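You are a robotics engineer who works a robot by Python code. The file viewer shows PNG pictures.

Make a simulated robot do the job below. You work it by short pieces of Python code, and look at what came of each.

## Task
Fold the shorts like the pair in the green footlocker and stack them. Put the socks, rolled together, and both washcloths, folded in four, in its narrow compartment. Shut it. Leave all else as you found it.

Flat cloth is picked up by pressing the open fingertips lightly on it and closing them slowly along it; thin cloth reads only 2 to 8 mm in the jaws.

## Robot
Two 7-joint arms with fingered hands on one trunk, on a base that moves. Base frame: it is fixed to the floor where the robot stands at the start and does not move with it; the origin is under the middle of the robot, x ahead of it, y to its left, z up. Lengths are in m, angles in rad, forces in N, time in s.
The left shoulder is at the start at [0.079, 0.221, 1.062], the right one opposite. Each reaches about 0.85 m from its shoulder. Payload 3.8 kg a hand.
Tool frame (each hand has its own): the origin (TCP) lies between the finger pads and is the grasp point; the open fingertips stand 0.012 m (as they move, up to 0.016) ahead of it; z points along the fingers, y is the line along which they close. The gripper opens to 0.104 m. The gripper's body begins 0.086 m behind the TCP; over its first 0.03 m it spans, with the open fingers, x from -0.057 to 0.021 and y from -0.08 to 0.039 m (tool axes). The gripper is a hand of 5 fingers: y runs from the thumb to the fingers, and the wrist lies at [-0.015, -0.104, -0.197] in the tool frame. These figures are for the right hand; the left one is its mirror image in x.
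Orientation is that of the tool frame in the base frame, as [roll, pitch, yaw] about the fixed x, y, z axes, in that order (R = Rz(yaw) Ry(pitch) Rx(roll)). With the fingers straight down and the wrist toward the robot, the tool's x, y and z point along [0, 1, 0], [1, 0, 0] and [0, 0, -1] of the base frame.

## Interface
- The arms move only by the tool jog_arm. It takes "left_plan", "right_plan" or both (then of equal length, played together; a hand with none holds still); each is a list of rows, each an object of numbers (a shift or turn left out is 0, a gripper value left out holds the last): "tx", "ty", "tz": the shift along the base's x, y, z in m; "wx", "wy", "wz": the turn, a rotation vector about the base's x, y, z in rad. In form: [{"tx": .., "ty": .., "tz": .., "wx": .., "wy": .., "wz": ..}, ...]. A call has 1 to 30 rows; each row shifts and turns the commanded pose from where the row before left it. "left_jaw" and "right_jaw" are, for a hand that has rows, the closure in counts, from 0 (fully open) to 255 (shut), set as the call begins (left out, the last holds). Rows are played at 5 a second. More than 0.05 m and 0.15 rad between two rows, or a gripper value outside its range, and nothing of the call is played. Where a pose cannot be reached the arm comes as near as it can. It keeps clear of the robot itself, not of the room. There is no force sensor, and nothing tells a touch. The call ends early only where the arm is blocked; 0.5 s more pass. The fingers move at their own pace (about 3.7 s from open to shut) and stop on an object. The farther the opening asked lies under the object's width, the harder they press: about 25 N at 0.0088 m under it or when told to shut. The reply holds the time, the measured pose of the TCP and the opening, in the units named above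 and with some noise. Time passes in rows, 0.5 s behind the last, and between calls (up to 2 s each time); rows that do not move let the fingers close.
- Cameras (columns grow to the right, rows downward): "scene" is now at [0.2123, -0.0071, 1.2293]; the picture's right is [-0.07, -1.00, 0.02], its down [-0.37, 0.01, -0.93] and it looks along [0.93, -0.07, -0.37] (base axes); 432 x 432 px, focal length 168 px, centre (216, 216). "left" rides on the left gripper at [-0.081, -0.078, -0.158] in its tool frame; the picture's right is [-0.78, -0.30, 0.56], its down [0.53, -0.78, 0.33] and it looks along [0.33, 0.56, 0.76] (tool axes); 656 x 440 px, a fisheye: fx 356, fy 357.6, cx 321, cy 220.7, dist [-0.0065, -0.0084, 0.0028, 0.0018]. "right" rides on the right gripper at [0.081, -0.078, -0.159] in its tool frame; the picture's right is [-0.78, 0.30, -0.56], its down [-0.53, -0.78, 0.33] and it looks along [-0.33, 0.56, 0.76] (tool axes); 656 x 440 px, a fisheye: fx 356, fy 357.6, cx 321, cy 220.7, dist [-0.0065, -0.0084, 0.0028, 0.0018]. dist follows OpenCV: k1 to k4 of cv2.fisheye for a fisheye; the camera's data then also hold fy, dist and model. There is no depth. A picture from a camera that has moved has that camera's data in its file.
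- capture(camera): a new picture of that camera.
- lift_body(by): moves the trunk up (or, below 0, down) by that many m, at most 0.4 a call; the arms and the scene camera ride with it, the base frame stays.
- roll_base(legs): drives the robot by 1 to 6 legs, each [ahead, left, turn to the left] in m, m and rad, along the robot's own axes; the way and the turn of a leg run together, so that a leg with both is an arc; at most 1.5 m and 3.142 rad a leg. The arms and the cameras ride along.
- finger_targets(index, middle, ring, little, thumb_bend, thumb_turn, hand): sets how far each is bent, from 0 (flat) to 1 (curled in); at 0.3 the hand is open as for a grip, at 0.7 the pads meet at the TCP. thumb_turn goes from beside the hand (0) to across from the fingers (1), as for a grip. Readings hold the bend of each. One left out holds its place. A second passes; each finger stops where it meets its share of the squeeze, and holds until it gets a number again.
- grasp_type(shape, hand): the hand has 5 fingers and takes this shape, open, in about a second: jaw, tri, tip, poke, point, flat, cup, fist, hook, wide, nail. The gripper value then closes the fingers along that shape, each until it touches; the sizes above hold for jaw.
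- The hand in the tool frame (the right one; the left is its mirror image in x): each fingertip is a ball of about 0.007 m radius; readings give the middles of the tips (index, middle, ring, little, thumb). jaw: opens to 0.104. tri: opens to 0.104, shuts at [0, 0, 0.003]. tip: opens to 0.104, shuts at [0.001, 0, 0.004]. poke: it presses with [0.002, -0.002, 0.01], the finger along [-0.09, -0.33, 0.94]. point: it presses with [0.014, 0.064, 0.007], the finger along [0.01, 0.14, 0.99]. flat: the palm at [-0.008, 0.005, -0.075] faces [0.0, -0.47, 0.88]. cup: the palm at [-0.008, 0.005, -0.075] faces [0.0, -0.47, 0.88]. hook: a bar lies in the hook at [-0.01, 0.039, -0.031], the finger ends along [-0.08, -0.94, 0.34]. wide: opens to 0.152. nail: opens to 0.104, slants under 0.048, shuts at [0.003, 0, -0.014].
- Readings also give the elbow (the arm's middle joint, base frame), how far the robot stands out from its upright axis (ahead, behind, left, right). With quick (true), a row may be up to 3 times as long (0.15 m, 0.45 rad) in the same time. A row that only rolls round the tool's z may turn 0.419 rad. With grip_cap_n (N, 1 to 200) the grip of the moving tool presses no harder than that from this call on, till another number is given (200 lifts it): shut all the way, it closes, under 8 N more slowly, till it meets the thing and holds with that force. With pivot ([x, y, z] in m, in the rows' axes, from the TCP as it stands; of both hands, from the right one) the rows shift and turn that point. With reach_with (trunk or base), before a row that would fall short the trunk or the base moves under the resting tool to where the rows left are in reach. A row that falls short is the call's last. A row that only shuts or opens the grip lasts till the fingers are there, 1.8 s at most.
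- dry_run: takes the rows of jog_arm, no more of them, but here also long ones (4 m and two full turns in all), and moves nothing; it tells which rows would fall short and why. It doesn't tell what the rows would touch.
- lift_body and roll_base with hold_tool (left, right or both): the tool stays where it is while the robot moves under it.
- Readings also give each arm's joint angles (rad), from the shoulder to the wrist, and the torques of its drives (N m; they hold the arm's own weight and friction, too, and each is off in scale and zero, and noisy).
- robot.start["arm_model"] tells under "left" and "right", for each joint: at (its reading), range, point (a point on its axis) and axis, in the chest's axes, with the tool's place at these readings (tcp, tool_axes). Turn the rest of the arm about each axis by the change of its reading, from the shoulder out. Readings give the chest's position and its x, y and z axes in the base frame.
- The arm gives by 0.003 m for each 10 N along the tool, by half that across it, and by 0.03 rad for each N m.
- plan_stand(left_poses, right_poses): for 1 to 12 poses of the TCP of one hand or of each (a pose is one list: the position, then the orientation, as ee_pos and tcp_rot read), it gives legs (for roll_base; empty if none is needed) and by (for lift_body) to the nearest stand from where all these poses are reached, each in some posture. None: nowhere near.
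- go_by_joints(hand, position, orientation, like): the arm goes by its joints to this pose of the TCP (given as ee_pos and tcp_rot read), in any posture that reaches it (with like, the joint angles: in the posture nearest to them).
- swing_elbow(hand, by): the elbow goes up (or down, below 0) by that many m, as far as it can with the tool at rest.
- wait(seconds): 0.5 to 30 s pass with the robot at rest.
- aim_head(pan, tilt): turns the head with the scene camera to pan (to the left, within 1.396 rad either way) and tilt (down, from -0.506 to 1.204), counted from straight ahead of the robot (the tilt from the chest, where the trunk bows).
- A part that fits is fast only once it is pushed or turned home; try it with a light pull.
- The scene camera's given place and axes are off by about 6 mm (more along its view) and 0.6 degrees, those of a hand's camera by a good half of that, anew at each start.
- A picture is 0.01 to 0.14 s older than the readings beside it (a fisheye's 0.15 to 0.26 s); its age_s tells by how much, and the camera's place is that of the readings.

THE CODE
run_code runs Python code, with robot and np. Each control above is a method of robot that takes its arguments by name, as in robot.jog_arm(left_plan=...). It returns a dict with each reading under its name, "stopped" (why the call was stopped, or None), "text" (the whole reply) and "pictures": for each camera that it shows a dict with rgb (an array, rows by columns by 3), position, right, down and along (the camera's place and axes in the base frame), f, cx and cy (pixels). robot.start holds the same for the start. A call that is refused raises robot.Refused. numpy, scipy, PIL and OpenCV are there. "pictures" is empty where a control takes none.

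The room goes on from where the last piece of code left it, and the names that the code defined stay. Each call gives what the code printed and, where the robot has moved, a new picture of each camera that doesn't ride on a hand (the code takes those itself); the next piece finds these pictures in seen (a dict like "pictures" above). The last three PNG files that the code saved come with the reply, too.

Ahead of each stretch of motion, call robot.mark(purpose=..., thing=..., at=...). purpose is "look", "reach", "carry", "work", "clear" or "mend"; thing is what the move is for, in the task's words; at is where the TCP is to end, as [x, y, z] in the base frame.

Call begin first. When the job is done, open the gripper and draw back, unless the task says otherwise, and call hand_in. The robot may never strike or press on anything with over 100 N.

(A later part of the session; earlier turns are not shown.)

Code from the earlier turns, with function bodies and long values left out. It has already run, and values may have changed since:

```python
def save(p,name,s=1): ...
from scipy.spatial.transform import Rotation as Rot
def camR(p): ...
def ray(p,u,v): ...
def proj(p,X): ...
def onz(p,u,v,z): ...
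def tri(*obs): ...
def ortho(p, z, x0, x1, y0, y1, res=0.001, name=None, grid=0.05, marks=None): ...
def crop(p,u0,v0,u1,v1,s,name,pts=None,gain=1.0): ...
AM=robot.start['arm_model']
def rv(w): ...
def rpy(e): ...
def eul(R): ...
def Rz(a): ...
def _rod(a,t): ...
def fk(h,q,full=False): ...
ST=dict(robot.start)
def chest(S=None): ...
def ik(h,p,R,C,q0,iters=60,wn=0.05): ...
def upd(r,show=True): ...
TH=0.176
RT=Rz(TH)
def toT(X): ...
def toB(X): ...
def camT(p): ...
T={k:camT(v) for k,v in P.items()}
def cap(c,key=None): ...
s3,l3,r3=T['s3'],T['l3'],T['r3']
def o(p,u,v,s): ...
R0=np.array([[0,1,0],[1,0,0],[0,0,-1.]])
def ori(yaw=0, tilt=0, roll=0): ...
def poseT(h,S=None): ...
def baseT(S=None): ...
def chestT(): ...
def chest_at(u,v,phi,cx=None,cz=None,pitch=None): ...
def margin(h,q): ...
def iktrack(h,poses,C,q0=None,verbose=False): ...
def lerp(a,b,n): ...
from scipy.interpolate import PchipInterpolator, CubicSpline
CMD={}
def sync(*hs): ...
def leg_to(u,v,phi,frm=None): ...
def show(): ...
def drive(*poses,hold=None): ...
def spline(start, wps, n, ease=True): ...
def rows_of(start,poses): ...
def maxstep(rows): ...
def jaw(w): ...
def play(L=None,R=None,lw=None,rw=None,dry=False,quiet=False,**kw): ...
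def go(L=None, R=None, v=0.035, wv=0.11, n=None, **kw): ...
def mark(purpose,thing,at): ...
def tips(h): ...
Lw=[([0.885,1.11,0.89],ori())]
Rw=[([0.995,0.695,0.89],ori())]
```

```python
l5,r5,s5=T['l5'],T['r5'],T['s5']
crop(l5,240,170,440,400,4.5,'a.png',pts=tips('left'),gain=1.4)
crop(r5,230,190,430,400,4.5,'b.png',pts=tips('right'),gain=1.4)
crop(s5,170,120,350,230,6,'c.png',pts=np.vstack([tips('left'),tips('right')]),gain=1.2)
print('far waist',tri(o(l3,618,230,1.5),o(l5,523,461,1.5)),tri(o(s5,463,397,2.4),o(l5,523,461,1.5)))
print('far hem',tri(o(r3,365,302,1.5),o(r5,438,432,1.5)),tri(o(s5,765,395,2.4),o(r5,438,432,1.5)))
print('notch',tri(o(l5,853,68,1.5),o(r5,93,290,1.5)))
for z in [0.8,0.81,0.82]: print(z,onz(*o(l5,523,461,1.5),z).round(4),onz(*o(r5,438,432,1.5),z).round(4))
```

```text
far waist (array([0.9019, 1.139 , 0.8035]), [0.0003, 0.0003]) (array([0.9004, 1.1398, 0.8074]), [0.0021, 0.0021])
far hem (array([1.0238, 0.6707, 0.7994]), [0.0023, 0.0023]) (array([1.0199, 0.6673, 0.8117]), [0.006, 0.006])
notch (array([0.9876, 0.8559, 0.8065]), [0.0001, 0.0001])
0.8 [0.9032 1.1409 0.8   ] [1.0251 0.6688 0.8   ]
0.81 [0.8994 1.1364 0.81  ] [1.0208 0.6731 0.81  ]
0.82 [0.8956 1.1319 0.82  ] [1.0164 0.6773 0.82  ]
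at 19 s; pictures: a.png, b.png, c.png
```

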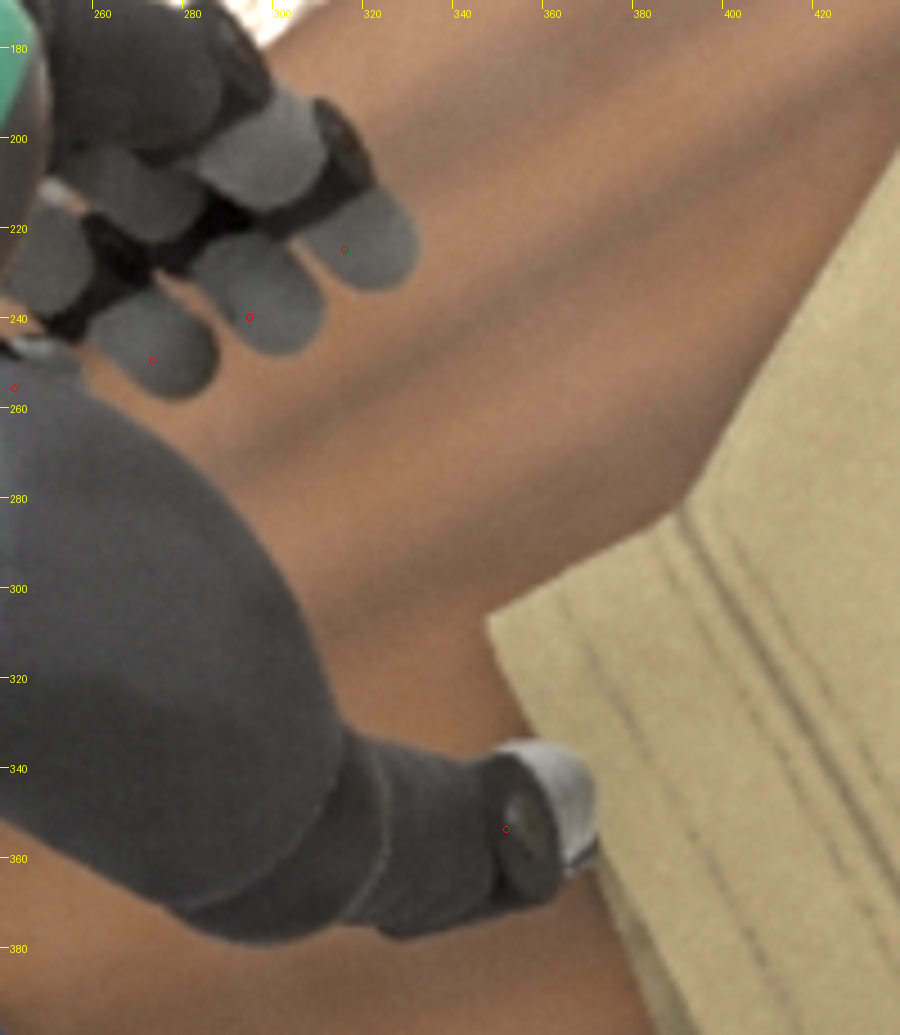

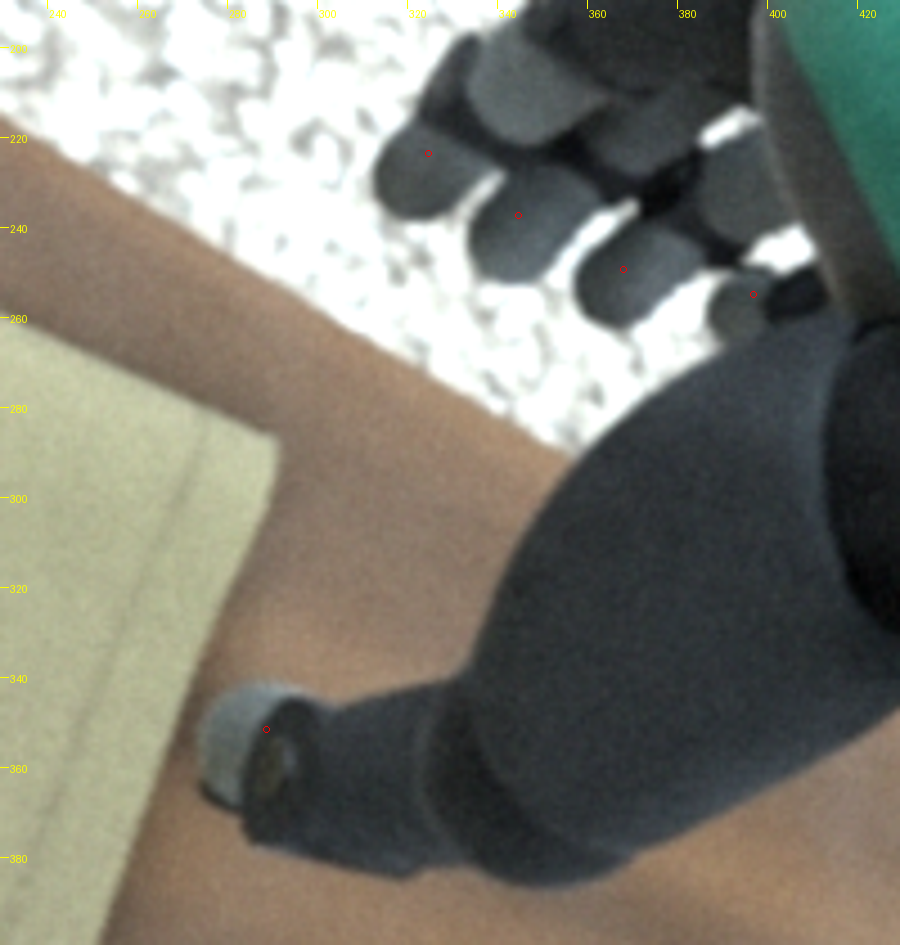

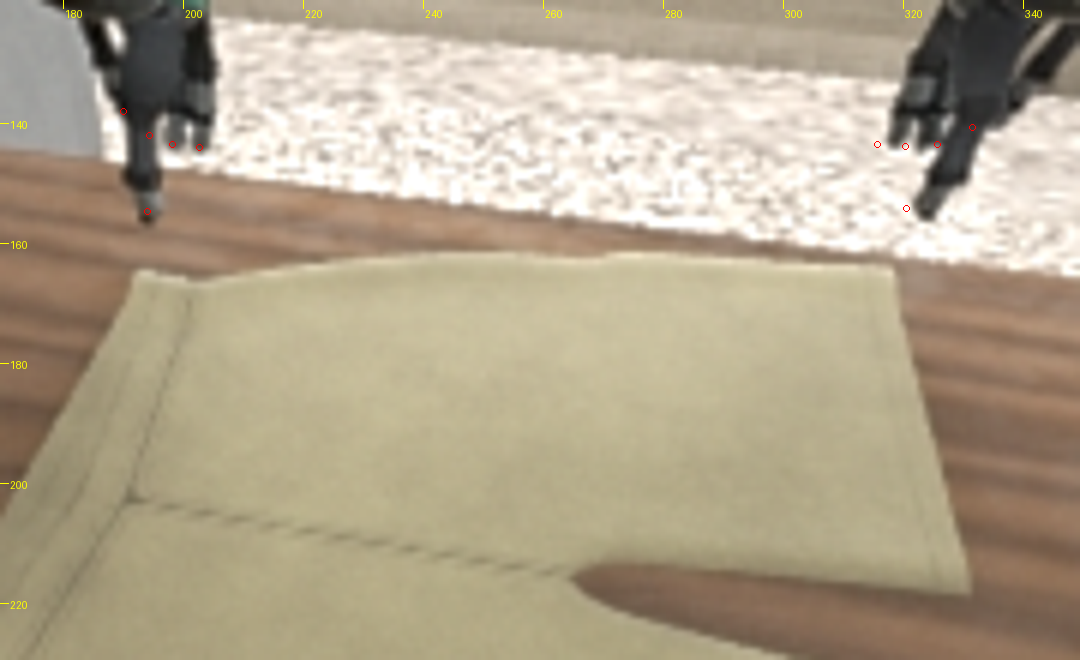

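```python
CORR={'left':(-0.0027,0.0004),'right':(0.0013,-0.0019)}
def cap(c,key=None):
    p=camT(robot.capture(camera=c)['pictures'][c])
    if c in CORR: p['position']=p['position']+CORR[c][0]*p['right']+CORR[c][1]*p['down']
    if key: T[key]=p
    return p
def info():
    for h in ['left','right']: print(' ',h,'tq',ST[h+'_joint torques'],'bend',ST[h+'_bend'],'tipz',(tips(h)[:,2]-0.007).round(4))
go(L=[([0.879,1.11,0.812],ori())],R=[([0.998,0.70,0.812],ori())],v=0.02,lw=0.055,rw=0.055)
info()
for c in ['left','right']: save(cap(c,c[0]+'6'),c+'.png',1.5)
```

```text
t 20.3 stopped None base [0.17  0.858 0.245] chest z 1.072
  left [0.8811 1.1091 0.8131] z_ax [-0. -0. -1.] w 0.0544 dcmd [ 0.0021 -0.0009  0.0011] rot [-0.002  0.001 -0.002] q [ 1.65  0.24 -1.4   0.84  1.12 -0.96  0.42]
  right [0.9989 0.6993 0.8119] z_ax [-0.  0. -1.] w 0.0546 dcmd [ 0.0009 -0.0007 -0.0001] rot [ 0.     0.    -0.002] q [ 1.69  0.61 -1.49  0.75 -1.93  0.92 -2.65]
  left tq [15.78, -0.67, 3.87, 1.01, -0.3, 0.51, 0.01] bend [0.49, 0.49, 0.49, 0.49, 0.49, 1.0] tipz [0.8023 0.8024 0.8061 0.8189 0.8036]
  right tq [24.77, -0.66, 6.12, -1.01, -0.11, -0.61, 0.1] bend [0.49, 0.49, 0.49, 0.49, 0.49, 1.0] tipz [0.8003 0.8009 0.8053 0.8185 0.8022]
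at 20 s; pictures: scene, left.png, right.png
```

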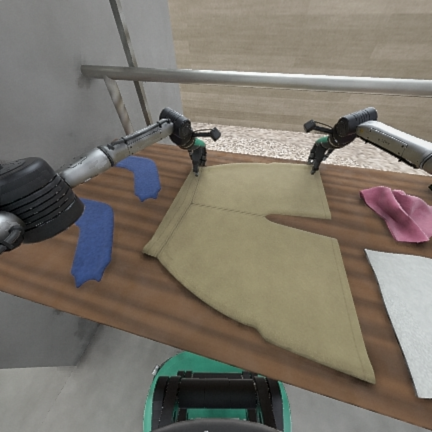

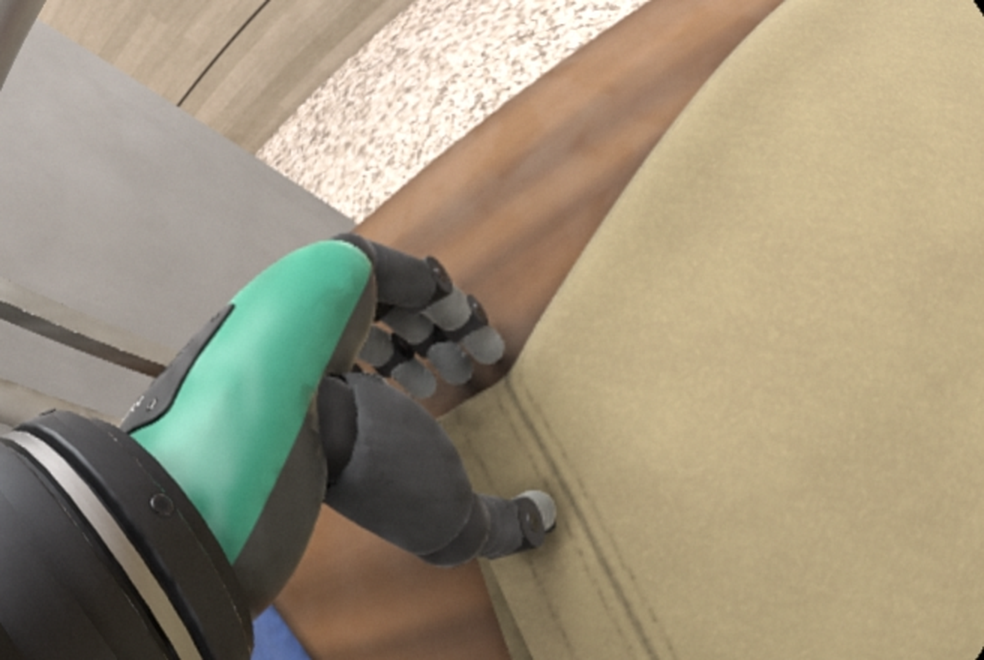

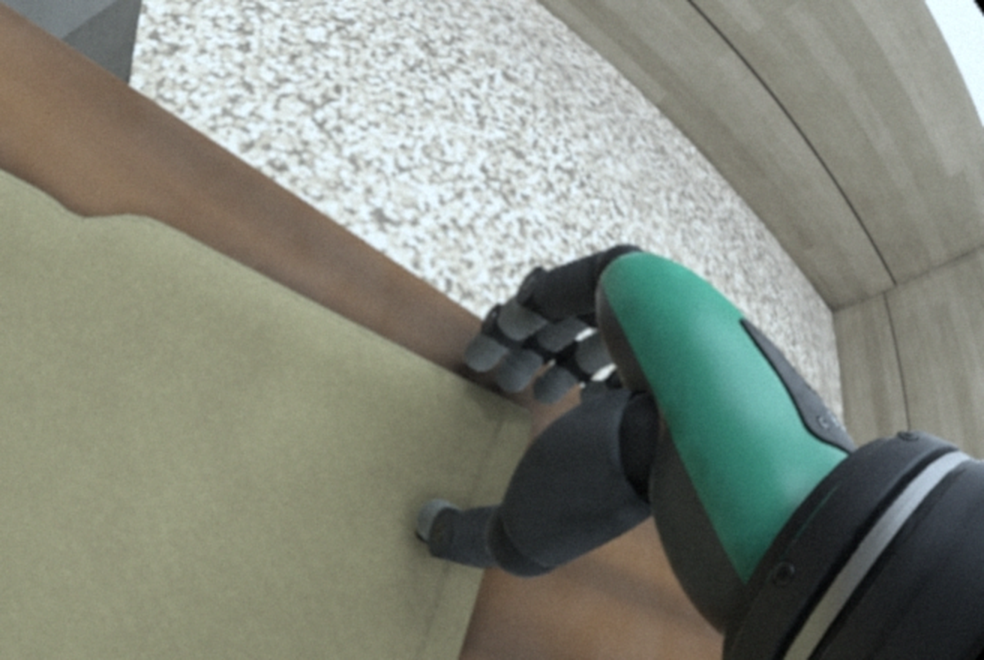

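```python
l6,r6=T['l6'],T['r6']
for k,c in [('l5','left'),('r5','right')]:
    T[k]['position']=T[k]['position']+CORR[c][0]*T[k]['right']+CORR[c][1]*T[k]['down']
print('band seam',tri(o(l5,587,425,1.5),o(l6,508,375,1.5)))
print('notch',tri(o(r5,93,290,1.5),o(r6,86,216,1.5)))
print('hem corner',tri(o(r5,438,432,1.5),o(r6,530,407,1.5)))
mark('work','shorts',[0.998,0.70,0.808])
go(L=[([0.879,1.11,0.808],ori())],R=[([0.998,0.70,0.808],ori())],n=2)
info()
```

```text
band seam (array([0.9044, 1.1026, 0.7997]), [0.0006, 0.0006])
notch (array([0.992 , 0.8578, 0.8006]), [0.0007, 0.0007])
hem corner (array([1.0293, 0.6681, 0.798 ]), [0.0011, 0.0011])
t 21.2 stopped None base [0.17  0.858 0.245] chest z 1.072
  left [0.8803 1.1086 0.8124] z_ax [-0. -0. -1.] w 0.0538 dcmd [ 0.0013 -0.0014  0.0044] rot [-0.002  0.002 -0.002] q [ 1.65  0.24 -1.4   0.83  1.12 -0.96  0.41]
  right [0.9977 0.6998 0.8112] z_ax [-0.  0. -1.] w 0.0542 dcmd [-0.0003 -0.0002  0.0032] rot [0.002 0.004 0.   ] q [ 1.69  0.61 -1.49  0.74 -1.93  0.92 -2.66]
  left tq [13.65, -0.72, 1.94, 1.41, -0.34, -0.04, 0.03] bend [0.49, 0.49, 0.49, 0.49, 0.5, 1.0] tipz [0.8016 0.8016 0.8054 0.8182 0.803 ]
  right tq [20.85, -1.25, 4.65, -1.04, 0.06, 0.06, 0.07] bend [0.49, 0.49, 0.49, 0.49, 0.49, 1.0] tipz [0.7995 0.8001 0.8044 0.8176 0.8017]
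at 21 s; pictures: scene
```

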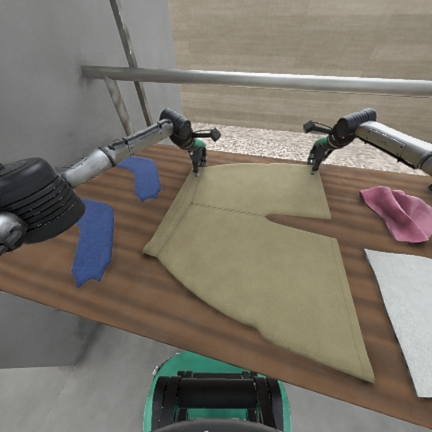

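```python
ZT=0.800
def hold(h,n): return [CMD[h]]*n
Lp=lerp(CMD['left'],(np.array([0.862,1.11,0.809]),ori()),10); Rp=lerp(CMD['right'],(np.array([0.981,0.70,0.8085]),ori()),10)
play(L=Lp+[Lp[-1]]*2,R=Rp+[Rp[-1]]*2,lw=0,rw=0)
info()
for c in ['left','right']: save(cap(c,c[0]+'7'),c+'.png',1.5)
```

```text
t 24.1 stopped None base [0.17  0.858 0.247] chest z 1.0719
  left [0.8626 1.1082 0.8132] z_ax [ 0. -0. -1.] w 0.0 dcmd [ 0.0006 -0.0018  0.0042] rot [-0.002 -0.002 -0.004] q [ 1.64  0.32 -1.4   1.    1.08 -0.98  0.5 ]
  right [0.9811 0.7016 0.8125] z_ax [ 0.  0. -1.] w 0.0 dcmd [0.0001 0.0016 0.004 ] rot [ 0.002 -0.004 -0.002] q [ 1.69  0.7  -1.51  0.92 -1.98  0.93 -2.55]
  left tq [13.72, 1.14, 3.36, 0.88, -0.73, 0.18, -0.01] bend [0.7, 0.71, 0.72, 0.72, 0.65, 1.0] tipz [0.8025 0.8029 0.8054 0.8177 0.8031]
  right tq [18.96, 0.4, 4.6, -1.19, -0.3, 0.24, 0.01] bend [0.71, 0.72, 0.72, 0.72, 0.62, 1.0] tipz [0.8024 0.802  0.8043 0.8172 0.8032]
at 24 s; pictures: scene, left.png, right.png
```

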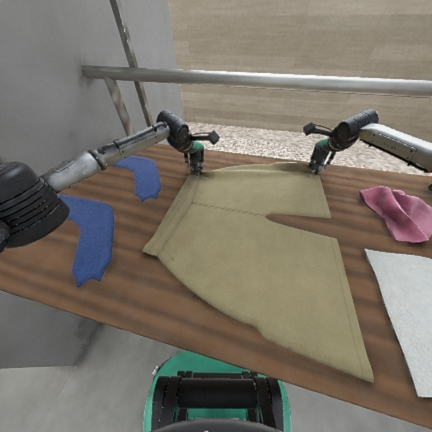

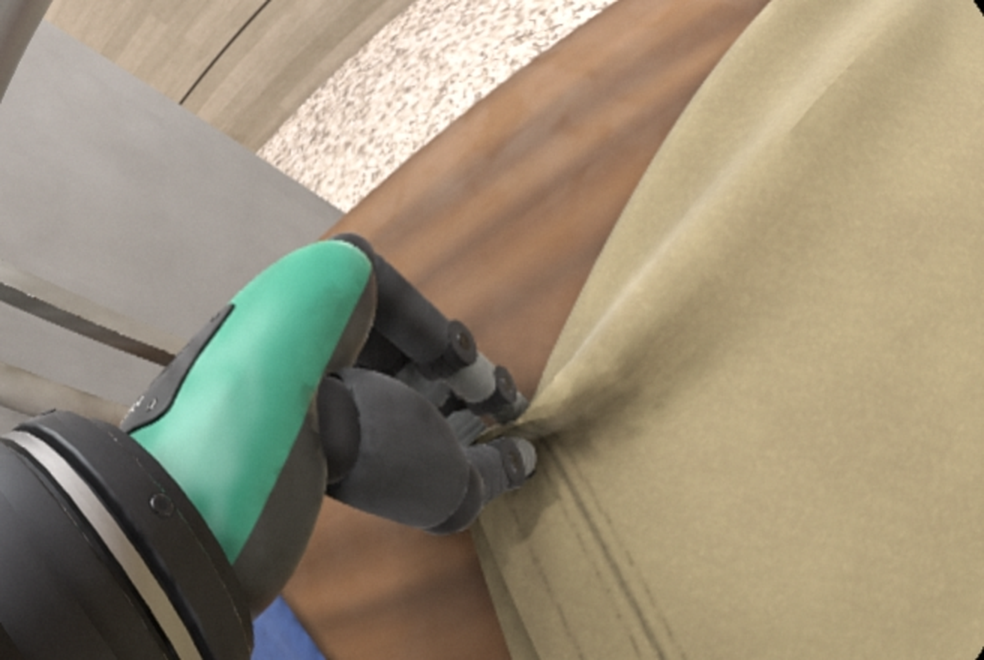

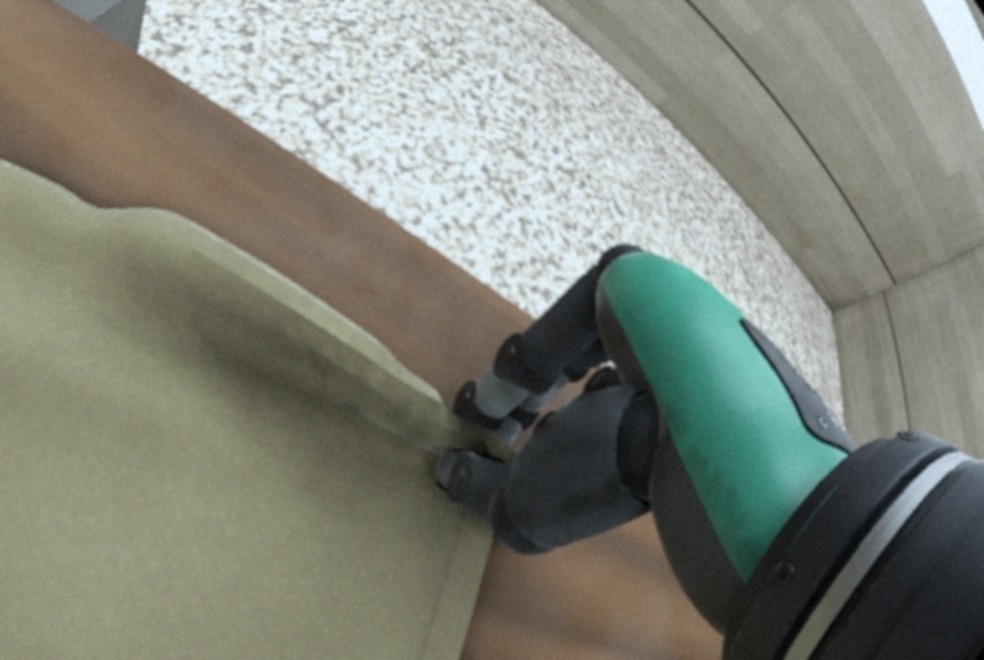

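```python
UC=0.703
def arc(h,th):
    r_={'left':0.159,'right':0.278}[h]; v={'left':1.11,'right':0.70}[h]
    s=th/np.pi
    return (np.array([UC+r_*np.cos(th)*(1-0.02*s),v+(0.004*np.sin(th) if h=='right' else -0.004*np.sin(th)),0.813+0.02*s+0.72*r_*np.sin(th)]),ori(tilt=0.6*s))
C=chestT()
for h in ['left','right']:
    o1=iktrack(h,[arc(h,t) for t in np.radians([15,30,45,60,75,90,100])],C,verbose=True)
    o2=iktrack(h,[arc(h,t) for t in np.radians([100,120,140,160,180])],chest_at(-0.10,0.88,0.0),q0=o1[-1][0],verbose=True)
ths=np.radians(np.r_[2,5,9,14,20,27,34,41,48,55,62,69,76,83,89,94,98,100])
Lp=[arc('left',t) for t in ths]; Rp=[arc('right',t) for t in ths]
play(L=Lp,R=Rp,dry=True)
```

```text
l [0.856 1.109 0.844] err 0.000 0.000 q [ 1.66  0.39 -1.38  1.13  1.04 -1.01  0.56] mm 0.79 elbow [0.44 1.25 1.02]
l [0.84  1.108 0.874] err 0.000 0.000 q [ 1.67  0.48 -1.36  1.3   0.99 -1.05  0.64] mm 0.88 elbow [0.42 1.27 1.03]
l [0.815 1.107 0.899] err 0.000 0.000 q [ 1.68  0.59 -1.34  1.49  0.94 -1.09  0.73] mm 0.92 elbow [0.4  1.29 1.03]
l [0.782 1.107 0.919] err 0.000 0.000 q [ 1.67  0.7  -1.31  1.7   0.9  -1.13  0.81] mm 0.81 elbow [0.38 1.31 1.04]
l [0.744 1.106 0.932] err 0.000 0.000 q [ 1.65  0.82 -1.28  1.91  0.85 -1.16  0.9 ] mm 0.61 elbow [0.35 1.34 1.03]
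l [0.703 1.106 0.937] err 0.000 0.000 q [ 1.62  0.94 -1.26  2.11  0.79 -1.18  0.98] mm 0.41 elbow [0.32 1.35 1.03]
l [0.676 1.106 0.937] err 0.000 0.000 q [ 1.59  1.02 -1.24  2.23  0.74 -1.18  1.04] mm 0.28 elbow [0.3  1.36 1.03]
l [0.676 1.106 0.937] err 0.000 0.000 q [ 1.67  0.67 -1.25  1.25  0.82 -0.93  0.69] mm 1.07 elbow [0.22 1.26 1.04]
l [0.625 1.107 0.925] err 0.000 0.000 q [ 1.58  0.86 -1.24  1.59  0.67 -0.95  0.89] mm 0.92 elbow [0.18 1.31 1.02]
l [0.583 1.107 0.902] err 0.000 0.000 q [ 1.46  0.99 -1.24  1.82  0.49 -0.94  1.07] mm 0.69 elbow [0.15 1.33 1.01]
l [0.556 1.109 0.87 ] err 0.000 0.000 q [ 1.33  1.07 -1.24  1.95  0.26 -0.9   1.24] mm 0.57 elbow [0.13 1.35 0.99]
l [0.547 1.11  0.833] err 0.000 0.000 q [ 1.2   1.08 -1.23  1.96  0.01 -0.86  1.41] mm 0.55 elbow [0.11 1.35 0.98]
r [0.971 0.701 0.866] err 0.000 0.000 q [ 1.77  0.79 -1.51  1.09 -2.02  1.   -2.48] mm 0.53 elbow [0.56 0.54 1.06]
r [0.943 0.702 0.916] err 0.000 0.000 q [ 1.85  0.92 -1.51  1.33 -2.06  1.09 -2.38] mm 0.63 elbow [0.54 0.51 1.07]
r [0.899 0.703 0.96 ] err 0.000 0.000 q [ 1.92  1.05 -1.49  1.6  -2.1   1.19 -2.27] mm 0.73 elbow [0.52 0.48 1.08]
r [0.841 0.703 0.993] err 0.000 0.000 q [ 1.97  1.19 -1.45  1.87 -2.12  1.29 -2.18] mm 0.64 elbow [0.49 0.45 1.09]
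r [0.774 0.704 1.015] err 0.000 0.000 q [ 2.    1.33 -1.4   2.15 -2.12  1.4  -2.08] mm 0.37 elbow [0.46 0.42 1.09]
r [0.703 0.704 1.023] err 0.000 0.000 q [ 2.03  1.47 -1.33  2.42 -2.09  1.48 -1.98] mm 0.09 elbow [0.42 0.4  1.08]
r [0.655 0.704 1.021] err 0.011 0.061 q [ 1.86  1.5  -1.08  2.51 -2.    1.58 -1.96] mm 0.00 elbow [0.41 0.4  1.08]
r [0.655 0.704 1.021] err 0.000 0.000 q [ 1.83  0.62 -1.26  1.31 -2.26  1.11 -2.41] mm 0.59 elbow [0.23 0.52 1.08]
r [0.566 0.703 1.   ] err 0.000 0.000 q [ 1.76  0.91 -1.29  1.83 -2.39  1.18 -2.14] mm 0.48 elbow [0.18 0.45 1.06]
r [0.493 0.703 0.957] err 0.000 0.000 q [ 1.66  1.11 -1.33  2.19 -2.58  1.2  -1.92] mm 0.28 elbow [0.13 0.41 1.05]
r [0.446 0.701 0.899] err 0.000 0.006 q [ 2.2   1.17 -2.14  2.39 -2.86  1.12 -1.48] mm 0.00 elbow [0.11 0.4  1.1 ]
r [0.431 0.7   0.833] err 0.013 0.156 q [ 2.45  0.79 -2.57  2.36 -2.86  1.21 -1.05] mm 0.00 elbow [0.17 0.47 1.17]
{'left_plan': array([0.019, 0.023]), 'right_plan': array([0.034, 0.023])}
right hand would fall short: row 17, 18 (row 17: joint 4 at its end (1 is at the shoulder); short by 0.015 m and 0.017 rad; the last pose is in reach with the trunk moved by -0.1 m; with reach_with the robot looks for a place from which the rows are in reach)
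left fingertips at the last pose, as now bent (base frame): [[0.478, 1.202, 0.934], [0.473, 1.22, 0.934], [0.468, 1.234, 0.936], [0.464, 1.249, 0.949], [0.462, 1.204, 0.93]]
right fingertips at the last pose, as now bent (base frame): [[0.522, 0.814, 1.017], [0.526, 0.795, 1.017], [0.527, 0.781, 1.019], [0.528, 0.765, 1.032], [0.51, 0.806, 1.014]]
at 24 s; pictures: scene
```

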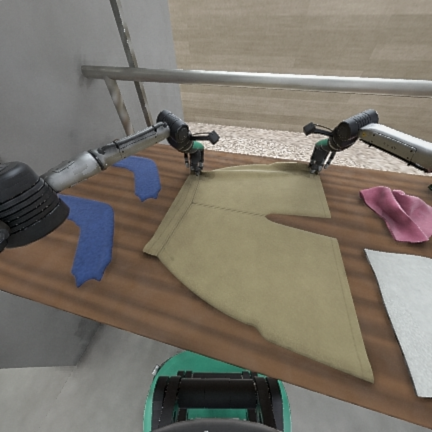

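```python
def ride(thA,thB):
    a=[arc(h,thA)[0] for h in ['left','right']]; b=[arc(h,thB)[0] for h in ['left','right']]
    ang=lambda d: np.arctan2(d[1],d[0])
    d=ang(b[0]-b[1])-ang(a[0]-a[1]); Ma=(a[0]+a[1])/2; Mb=(b[0]+b[1])/2; B0=baseT()
    p=Mb+Rz(d)@(np.array([B0[0],B0[1],Ma[2]])-Ma); return (p[0],p[1],B0[2]+d),d
for tA in [50,55,60]:
    B1,d=ride(np.radians(tA),np.radians(180-tA)); print(tA,np.round(B1,3),d)
    for h in ['left','right']:
        o1=iktrack(h,[(arc(h,t)[0],Rz(-d/2*t/np.radians(tA))@arc(h,t)[1]) for t in np.radians(np.linspace(10,tA,5))],C)
        o2=iktrack(h,[(arc(h,t)[0],Rz(d/2*(np.pi-t)/np.radians(tA))@arc(h,t)[1]) for t in np.radians(np.linspace(180-tA,180,4))],chest_at(*B1),q0=o1[-1][0],verbose=True)
```

```text
50 [-0.08   1.105 -0.124] -0.3706998377356807
l [0.602 1.107 0.915] err 0.000 0.000 q [ 1.62  0.67 -1.37  1.77  0.47 -1.14  1.18] mm 0.75 elbow [0.28 1.45 1.02]
l [0.572 1.108 0.892] err 0.000 0.000 q [ 1.54  0.69 -1.39  1.9   0.29 -1.25  1.34] mm 0.61 elbow [0.28 1.45 1.  ]
l [0.553 1.109 0.864] err 0.000 0.000 q [ 1.45  0.68 -1.43  1.96  0.11 -1.34  1.45] mm 0.55 elbow [0.27 1.45 0.98]
l [0.547 1.11  0.833] err 0.000 0.000 q [ 1.36  0.65 -1.46  1.94 -0.07 -1.4   1.54] mm 0.57 elbow [0.27 1.44 0.96]
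r [0.527 0.703 0.981] err 0.000 0.000 q [ 1.84  1.28 -1.44  1.87 -2.29  0.9  -2.25] mm 0.58 elbow [0.05 0.6  1.07]
r [0.475 0.702 0.939] err 0.000 0.000 q [ 1.72  1.5  -1.47  2.09 -2.44  0.73 -2.14] mm 0.42 elbow [-0.02  0.59  1.06]
r [0.442 0.701 0.889] err 0.000 0.000 q [ 1.59  1.63 -1.54  2.18 -2.76  0.52 -1.91] mm 0.10 elbow [-0.06  0.59  1.06]
r [0.431 0.7   0.833] err 0.007 0.050 q [ 2.51  1.74 -2.57  2.13 -2.86  0.35 -2.01] mm 0.00 elbow [-0.08  0.59  1.02]
55 [-0.058  1.075 -0.085] -0.33189790304145905
l [0.613 1.107 0.921] err 0.000 0.000 q [ 1.62  0.7  -1.35  1.81  0.51 -1.15  1.16] mm 0.70 elbow [0.29 1.44 1.02]
l [0.577 1.108 0.897] err 0.000 0.000 q [ 1.54  0.74 -1.38  1.97  0.32 -1.26  1.32] mm 0.54 elbow [0.28 1.45 1.  ]
l [0.555 1.109 0.867] err 0.000 0.000 q [ 1.44  0.74 -1.42  2.05  0.11 -1.34  1.44] mm 0.46 elbow [0.27 1.45 0.98]
l [0.547 1.11  0.833] err 0.000 0.000 q [ 1.34  0.71 -1.46  2.04 -0.08 -1.4   1.54] mm 0.48 elbow [0.27 1.44 0.96]
r [0.546 0.703 0.991] err 0.000 0.000 q [ 1.86  1.31 -1.43  1.94 -2.27  0.97 -2.23] mm 0.57 elbow [0.08 0.57 1.07]
r [0.484 0.702 0.948] err 0.000 0.000 q [ 1.74  1.57 -1.46  2.21 -2.43  0.81 -2.11] mm 0.31 elbow [0.01 0.56 1.06]
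r [0.444 0.701 0.894] err 0.000 0.000 q [ 1.62  1.73 -1.57  2.33 -2.8   0.59 -1.86] mm 0.06 elbow [-0.04  0.56  1.07]
r [0.431 0.7   0.833] err 0.005 0.032 q [ 2.52  1.95 -2.57  2.28 -2.86  0.44 -2.16] mm 0.00 elbow [-0.08  0.58  0.98]
60 [-0.033  1.044 -0.043] -0.29022588898074075
l [0.625 1.107 0.925] err 0.000 0.000 q [ 1.62  0.73 -1.34  1.85  0.55 -1.16  1.13] mm 0.66 elbow [0.29 1.43 1.02]
l [0.583 1.107 0.902] err 0.000 0.000 q [ 1.54  0.79 -1.37  2.05  0.35 -1.26  1.3 ] mm 0.47 elbow [0.28 1.44 1.01]
l [0.556 1.109 0.87 ] err 0.000 0.000 q [ 1.43  0.8  -1.42  2.14  0.12 -1.34  1.43] mm 0.37 elbow [0.27 1.45 0.98]
l [0.547 1.11  0.833] err 0.000 0.000 q [ 1.32  0.78 -1.47  2.13 -0.1  -1.38  1.53] mm 0.38 elbow [0.26 1.44 0.96]
r [0.566 0.703 1.   ] err 0.000 0.000 q [ 1.89  1.33 -1.42  2.01 -2.25  1.05 -2.2 ] mm 0.50 elbow [0.12 0.54 1.07]
r [0.493 0.703 0.957] err 0.000 0.000 q [ 1.77  1.63 -1.45  2.32 -2.42  0.89 -2.08] mm 0.19 elbow [0.03 0.53 1.07]
r [0.446 0.701 0.899] err 0.000 0.000 q [ 1.65  1.84 -1.61  2.48 -2.82  0.67 -1.83] mm 0.04 elbow [-0.03  0.54  1.07]
r [0.431 0.7   0.833] err 0.003 0.021 q [ 2.5   2.18 -2.57  2.43 -2.86  0.52 -2.33] mm 0.00 elbow [-0.08  0.58  0.95]
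at 24 s; pictures: none, as the robot has not moved
```

```python
def arc(h,th):
    r_={'left':0.159,'right':0.278}[h]; v={'left':1.11,'right':0.70}[h]
    s=th/np.pi
    return (np.array([UC+r_*np.cos(th)*(1-0.02*s),v+(0.004*np.sin(th) if h=='right' else -0.004*np.sin(th)),0.813+0.02*s+0.78*r_*np.sin(th)]),ori(tilt=0.45*s))
tA=np.radians(50); B1,d=ride(tA,np.pi-tA)
ths=np.radians(np.r_[2,5,9,14,20,26,32,38,43,47,50])
Lp,Rp=[[(arc(h,t)[0],Rz(-d/2*t/tA)@arc(h,t)[1]) for t in ths] for h in ['left','right']]
print('wall foot',onz(*o(s3,195,885,2.4),0),onz(*o(s3,0,897,2.4),0),onz(*o(s3,255,745,2.4),0))
mark('work','shorts',Rp[-1][0])
play(L=Lp,R=Rp)
for c in ['scene','left','right']:
    save(cap(c,c[0]+'8'),c+'.png',2.4 if c=='scene' else 1.2)
```

```text
wall foot [0.15311333 1.62341022 0.        ] [0.1344359  2.03209684 0.        ] [0.42399779 1.60736693 0.        ]
t 26.9 stopped None base [0.17  0.858 0.247] chest z 1.0723
  left [0.8063 1.1068 0.914 ] z_ax [ 0.12  0.02 -0.99] w 0.0 dcmd [ 0.0016 -0.0001  0.0004] rot [-0.     0.001 -0.002] q [ 1.76  0.56 -1.4   1.53  0.91 -1.23  0.96]
  right [0.8814 0.7027 0.9837] z_ax [ 0.12  0.02 -0.99] w 0.0 dcmd [ 0.0007 -0.0003 -0.001 ] rot [-0.005  0.001 -0.003] q [ 1.93  1.1  -1.42  1.62 -1.94  1.18 -2.52]
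at 27 s; pictures: scene, scene.png, left.png, right.png
```

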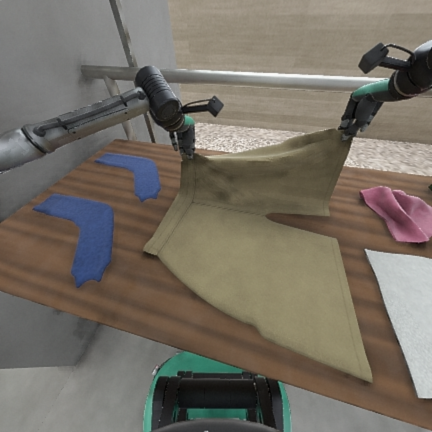

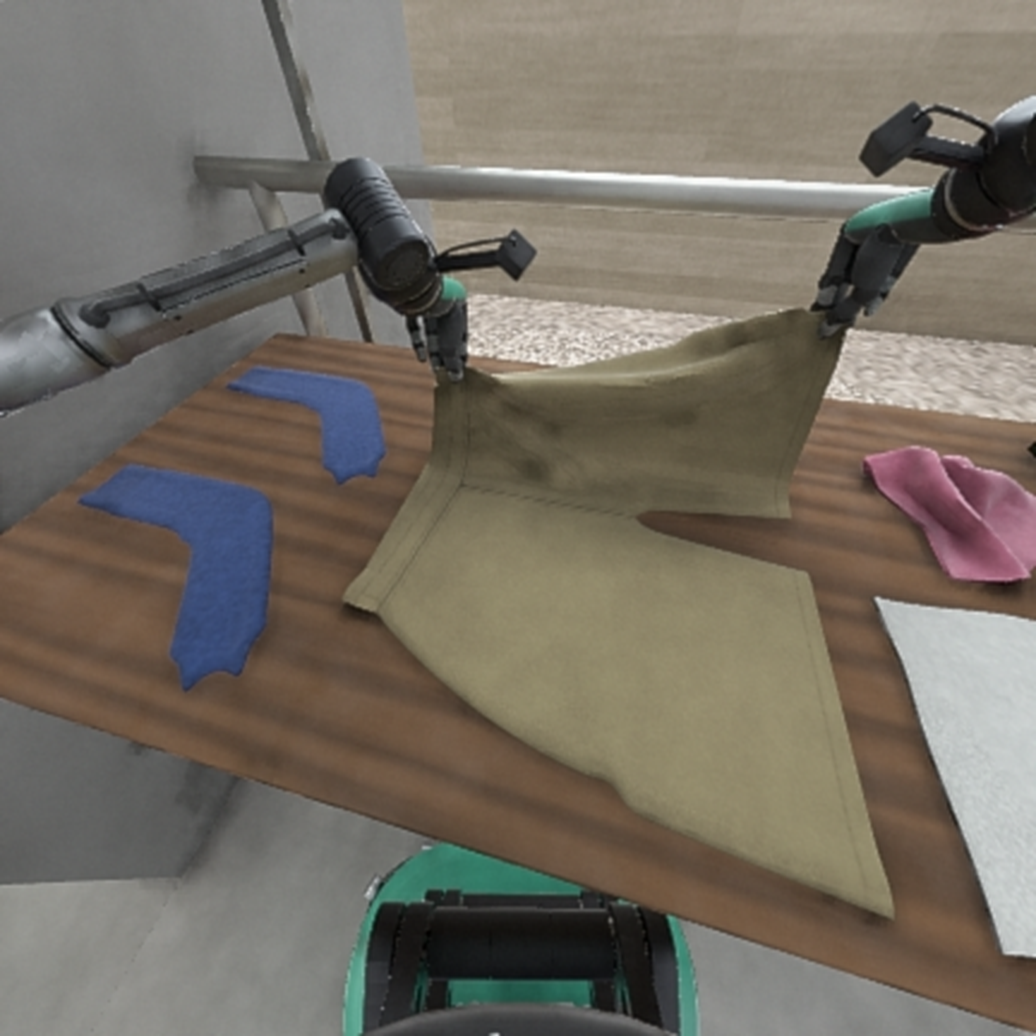

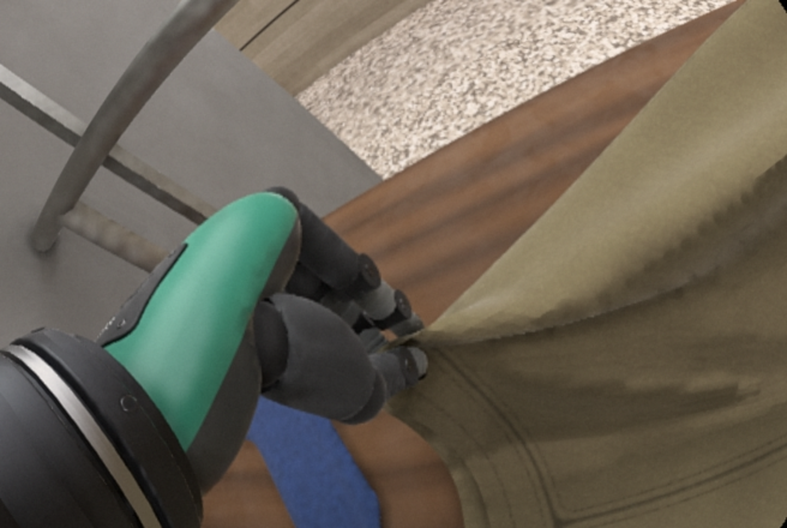

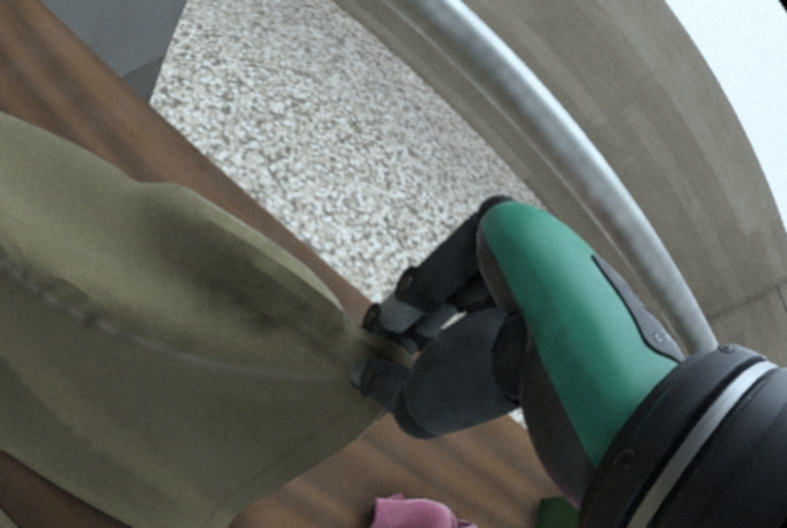

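```python
mark('work','shorts',arc('right',np.pi-tA)[0])
drive(B1)
for c in ['scene','left','right']:
    save(cap(c,c[0]+'9'),c+'.png',2.4 if c=='scene' else 1.2)
```

```text
t 29.9 stopped None base [-0.079  1.106 -0.119] chest z 1.0721
  left [0.6056 1.1031 0.9128] z_ax [ 0.12 -0.02 -0.99] w 0.0 dcmd [0. 0. 0.] rot [0. 0. 0.] q [ 1.76  0.56 -1.4   1.53  0.91 -1.23  0.96]
  right [0.5304 0.6992 0.982 ] z_ax [ 0.12 -0.02 -0.99] w 0.0 dcmd [0. 0. 0.] rot [0. 0. 0.] q [ 1.93  1.1  -1.42  1.62 -1.94  1.18 -2.52]
at 30 s; pictures: scene, scene.png, left.png, right.png
```

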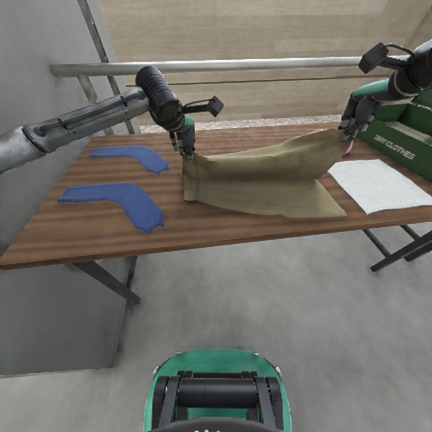

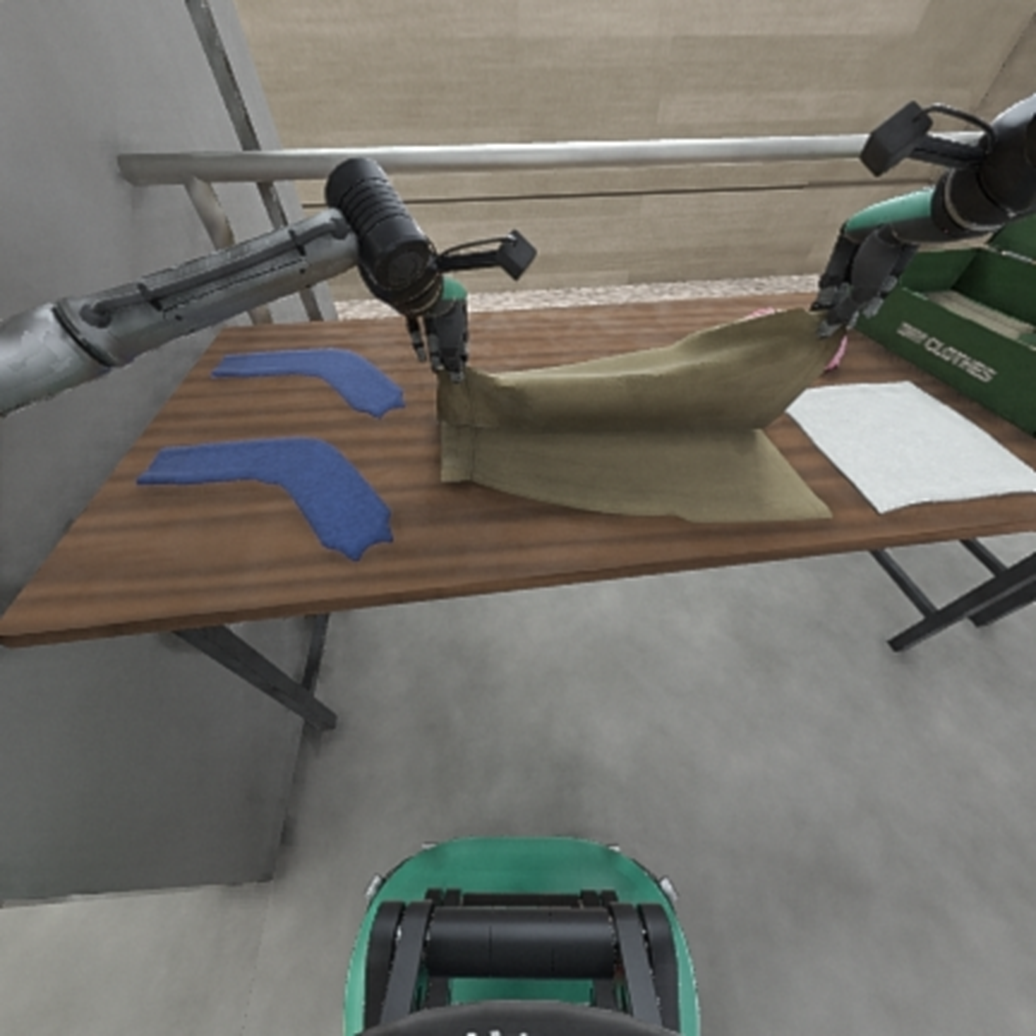

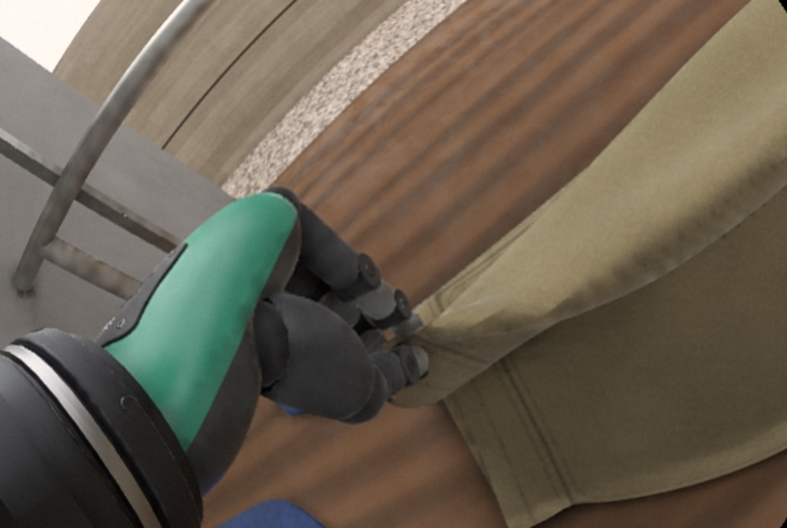

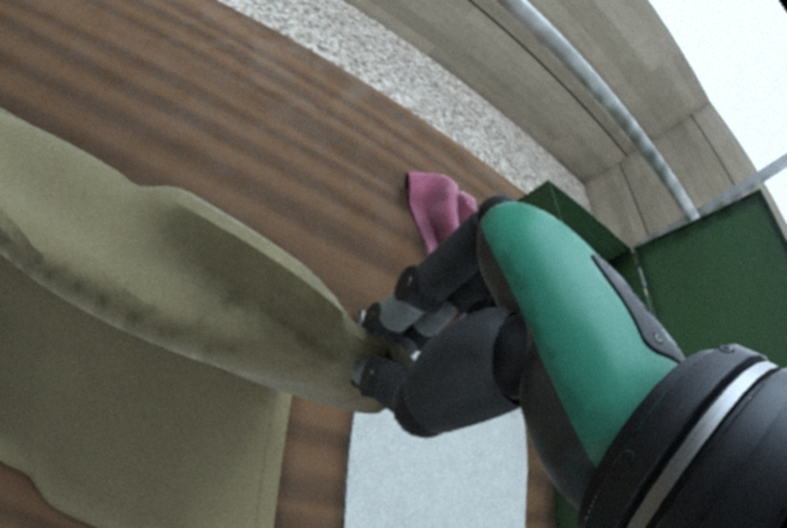

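```python
s9,l9,r9=T['s9'],T['l9'],T['r9']
print('near waist',onz(*o(l9,510,528,1.2),0.81),onz(*o(s9,442,482,2.4),0.808),onz(*o(s3,341,519,2.4),0.808))
print('near hem',onz(*o(s9,832,518,2.4),0.803),onz(*o(s3,772,608,2.4),0.803))
def lay(h,tf,uf,vf,zf,n=12):
    p0,R0_=CMD[h]; out=[]
    Rf=ori(tilt=tf); w=Rot.from_matrix(Rf@R0_.T).as_rotvec()
    for k in range(1,n+1):
        t=k/n; t=t-0.5*np.sin(2*np.pi*t)/(2*np.pi)
        su=np.sin(t*np.pi/2); sz=0.6*t+0.4*(1-np.cos(t*np.pi/2))
        out.append((np.array([p0[0]+(uf-p0[0])*su,p0[1]+(vf-p0[1])*t,p0[2]+(zf-p0[2])*sz]),rv(w*t)@R0_))
    return out
for tf in [0.45,0.55,0.65]:
    Lp=lay('left',0.72,0.540,1.11,0.845); Rp=lay('right',tf,0.43,0.70,0.845)
    play(L=Lp,R=Rp,dry=True)
iktrack('left',Lp[::3]+Lp[-1:],chestT(),verbose=True);
```

```text
near waist [0.51923294 1.13685536 0.81      ] [0.50987605 1.1373639  0.808     ] [0.51144213 1.13545433 0.808     ]
near hem [0.39249369 0.65430824 0.803     ] [0.39308319 0.6532448  0.803     ]
{'left_plan': array([0.013, 0.077]), 'right_plan': array([0.023, 0.046])}
every row is in reach
left fingertips at the last pose, as now bent (base frame): [[0.343, 1.183, 0.845], [0.336, 1.202, 0.843], [0.331, 1.215, 0.844], [0.322, 1.23, 0.856], [0.329, 1.186, 0.836]]
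right fingertips at the last pose, as now bent (base frame): [[0.3, 0.772, 0.844], [0.303, 0.755, 0.843], [0.304, 0.739, 0.845], [0.304, 0.723, 0.858], [0.289, 0.764, 0.839]]
{'left_plan': array([0.013, 0.077]), 'right_plan': array([0.023, 0.057])}
every row is in reach
left fingertips at the last pose, as now bent (base frame): [[0.343, 1.183, 0.845], [0.336, 1.202, 0.843], [0.331, 1.215, 0.844], [0.322, 1.23, 0.856], [0.329, 1.186, 0.836]]
right fingertips at the last pose, as now bent (base frame): [[0.3, 0.772, 0.844], [0.303, 0.755, 0.843], [0.304, 0.739, 0.845], [0.302, 0.722, 0.858], [0.29, 0.764, 0.838]]
{'left_plan': array([0.013, 0.077]), 'right_plan': array([0.023, 0.069])}
every row is in reach
left fingertips at the last pose, as now bent (base frame): [[0.343, 1.183, 0.845], [0.336, 1.202, 0.843], [0.331, 1.215, 0.844], [0.322, 1.23, 0.856], [0.329, 1.186, 0.836]]
right fingertips at the last pose, as now bent (base frame): [[0.3, 0.772, 0.844], [0.304, 0.755, 0.843], [0.304, 0.739, 0.845], [0.301, 0.722, 0.857], [0.29, 0.764, 0.837]]
l [0.601 1.103 0.911] err 0.000 0.000 q [ 1.74  0.58 -1.4   1.57  0.86 -1.23  1.  ] mm 0.77 elbow [0.3  1.42 1.05]
l [0.579 1.105 0.9  ] err 0.000 0.000 q [ 1.7   0.65 -1.43  1.78  0.64 -1.25  1.2 ] mm 0.74 elbow [0.29 1.44 1.04]
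l [0.551 1.107 0.875] err 0.000 0.000 q [ 1.59  0.7  -1.51  1.98  0.24 -1.34  1.47] mm 0.53 elbow [0.28 1.45 1.01]
l [0.541 1.109 0.853] err 0.000 0.000 q [ 1.48  0.69 -1.57  2.02 -0.08 -1.43  1.62] mm 0.50 elbow [0.27 1.45 0.98]
l [0.54  1.11  0.845] err 0.000 0.000 q [ 1.42  0.68 -1.58  2.   -0.19 -1.45  1.65] mm 0.51 elbow [0.27 1.45 0.97]
at 30 s; pictures: scene
```

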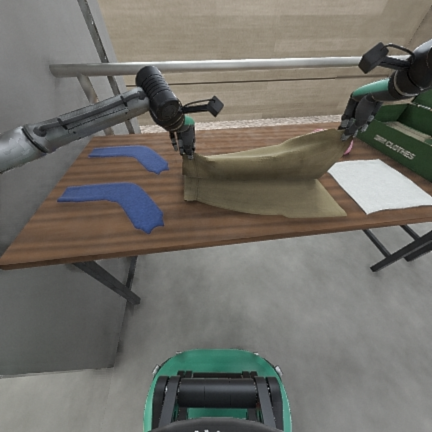

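```python
Lp=lay('left',0.72,0.558,1.11,0.84); Rp=lay('right',0.65,0.44,0.695,0.835)
mark('work','shorts',Rp[-1][0])
play(L=Lp,R=Rp)
for c in ['scene','left','right']:
    save(cap(c,c[0]+'10'),c+'.png',2.4 if c=='scene' else 1.2)
```

```text
t 34.6 stopped None base [-0.079  1.106 -0.119] chest z 1.0724
  left [0.5573 1.1112 0.8404] z_ax [ 0.66 -0.01 -0.75] w 0.0 dcmd [-0.0007  0.0012  0.0004] rot [-0.002 -0.001 -0.006] q [ 1.5   0.66 -1.66  1.94 -0.16 -1.4   1.71]
  right [0.4394 0.6969 0.8358] z_ax [ 0.6  -0.01 -0.8 ] w 0.0 dcmd [-0.0006  0.0019  0.0008] rot [-0.006  0.004 -0.004] q [-0.16  1.04  0.23  2.13 -2.72  0.44 -2.5 ]
at 35 s; pictures: scene, scene.png, left.png, right.png
```

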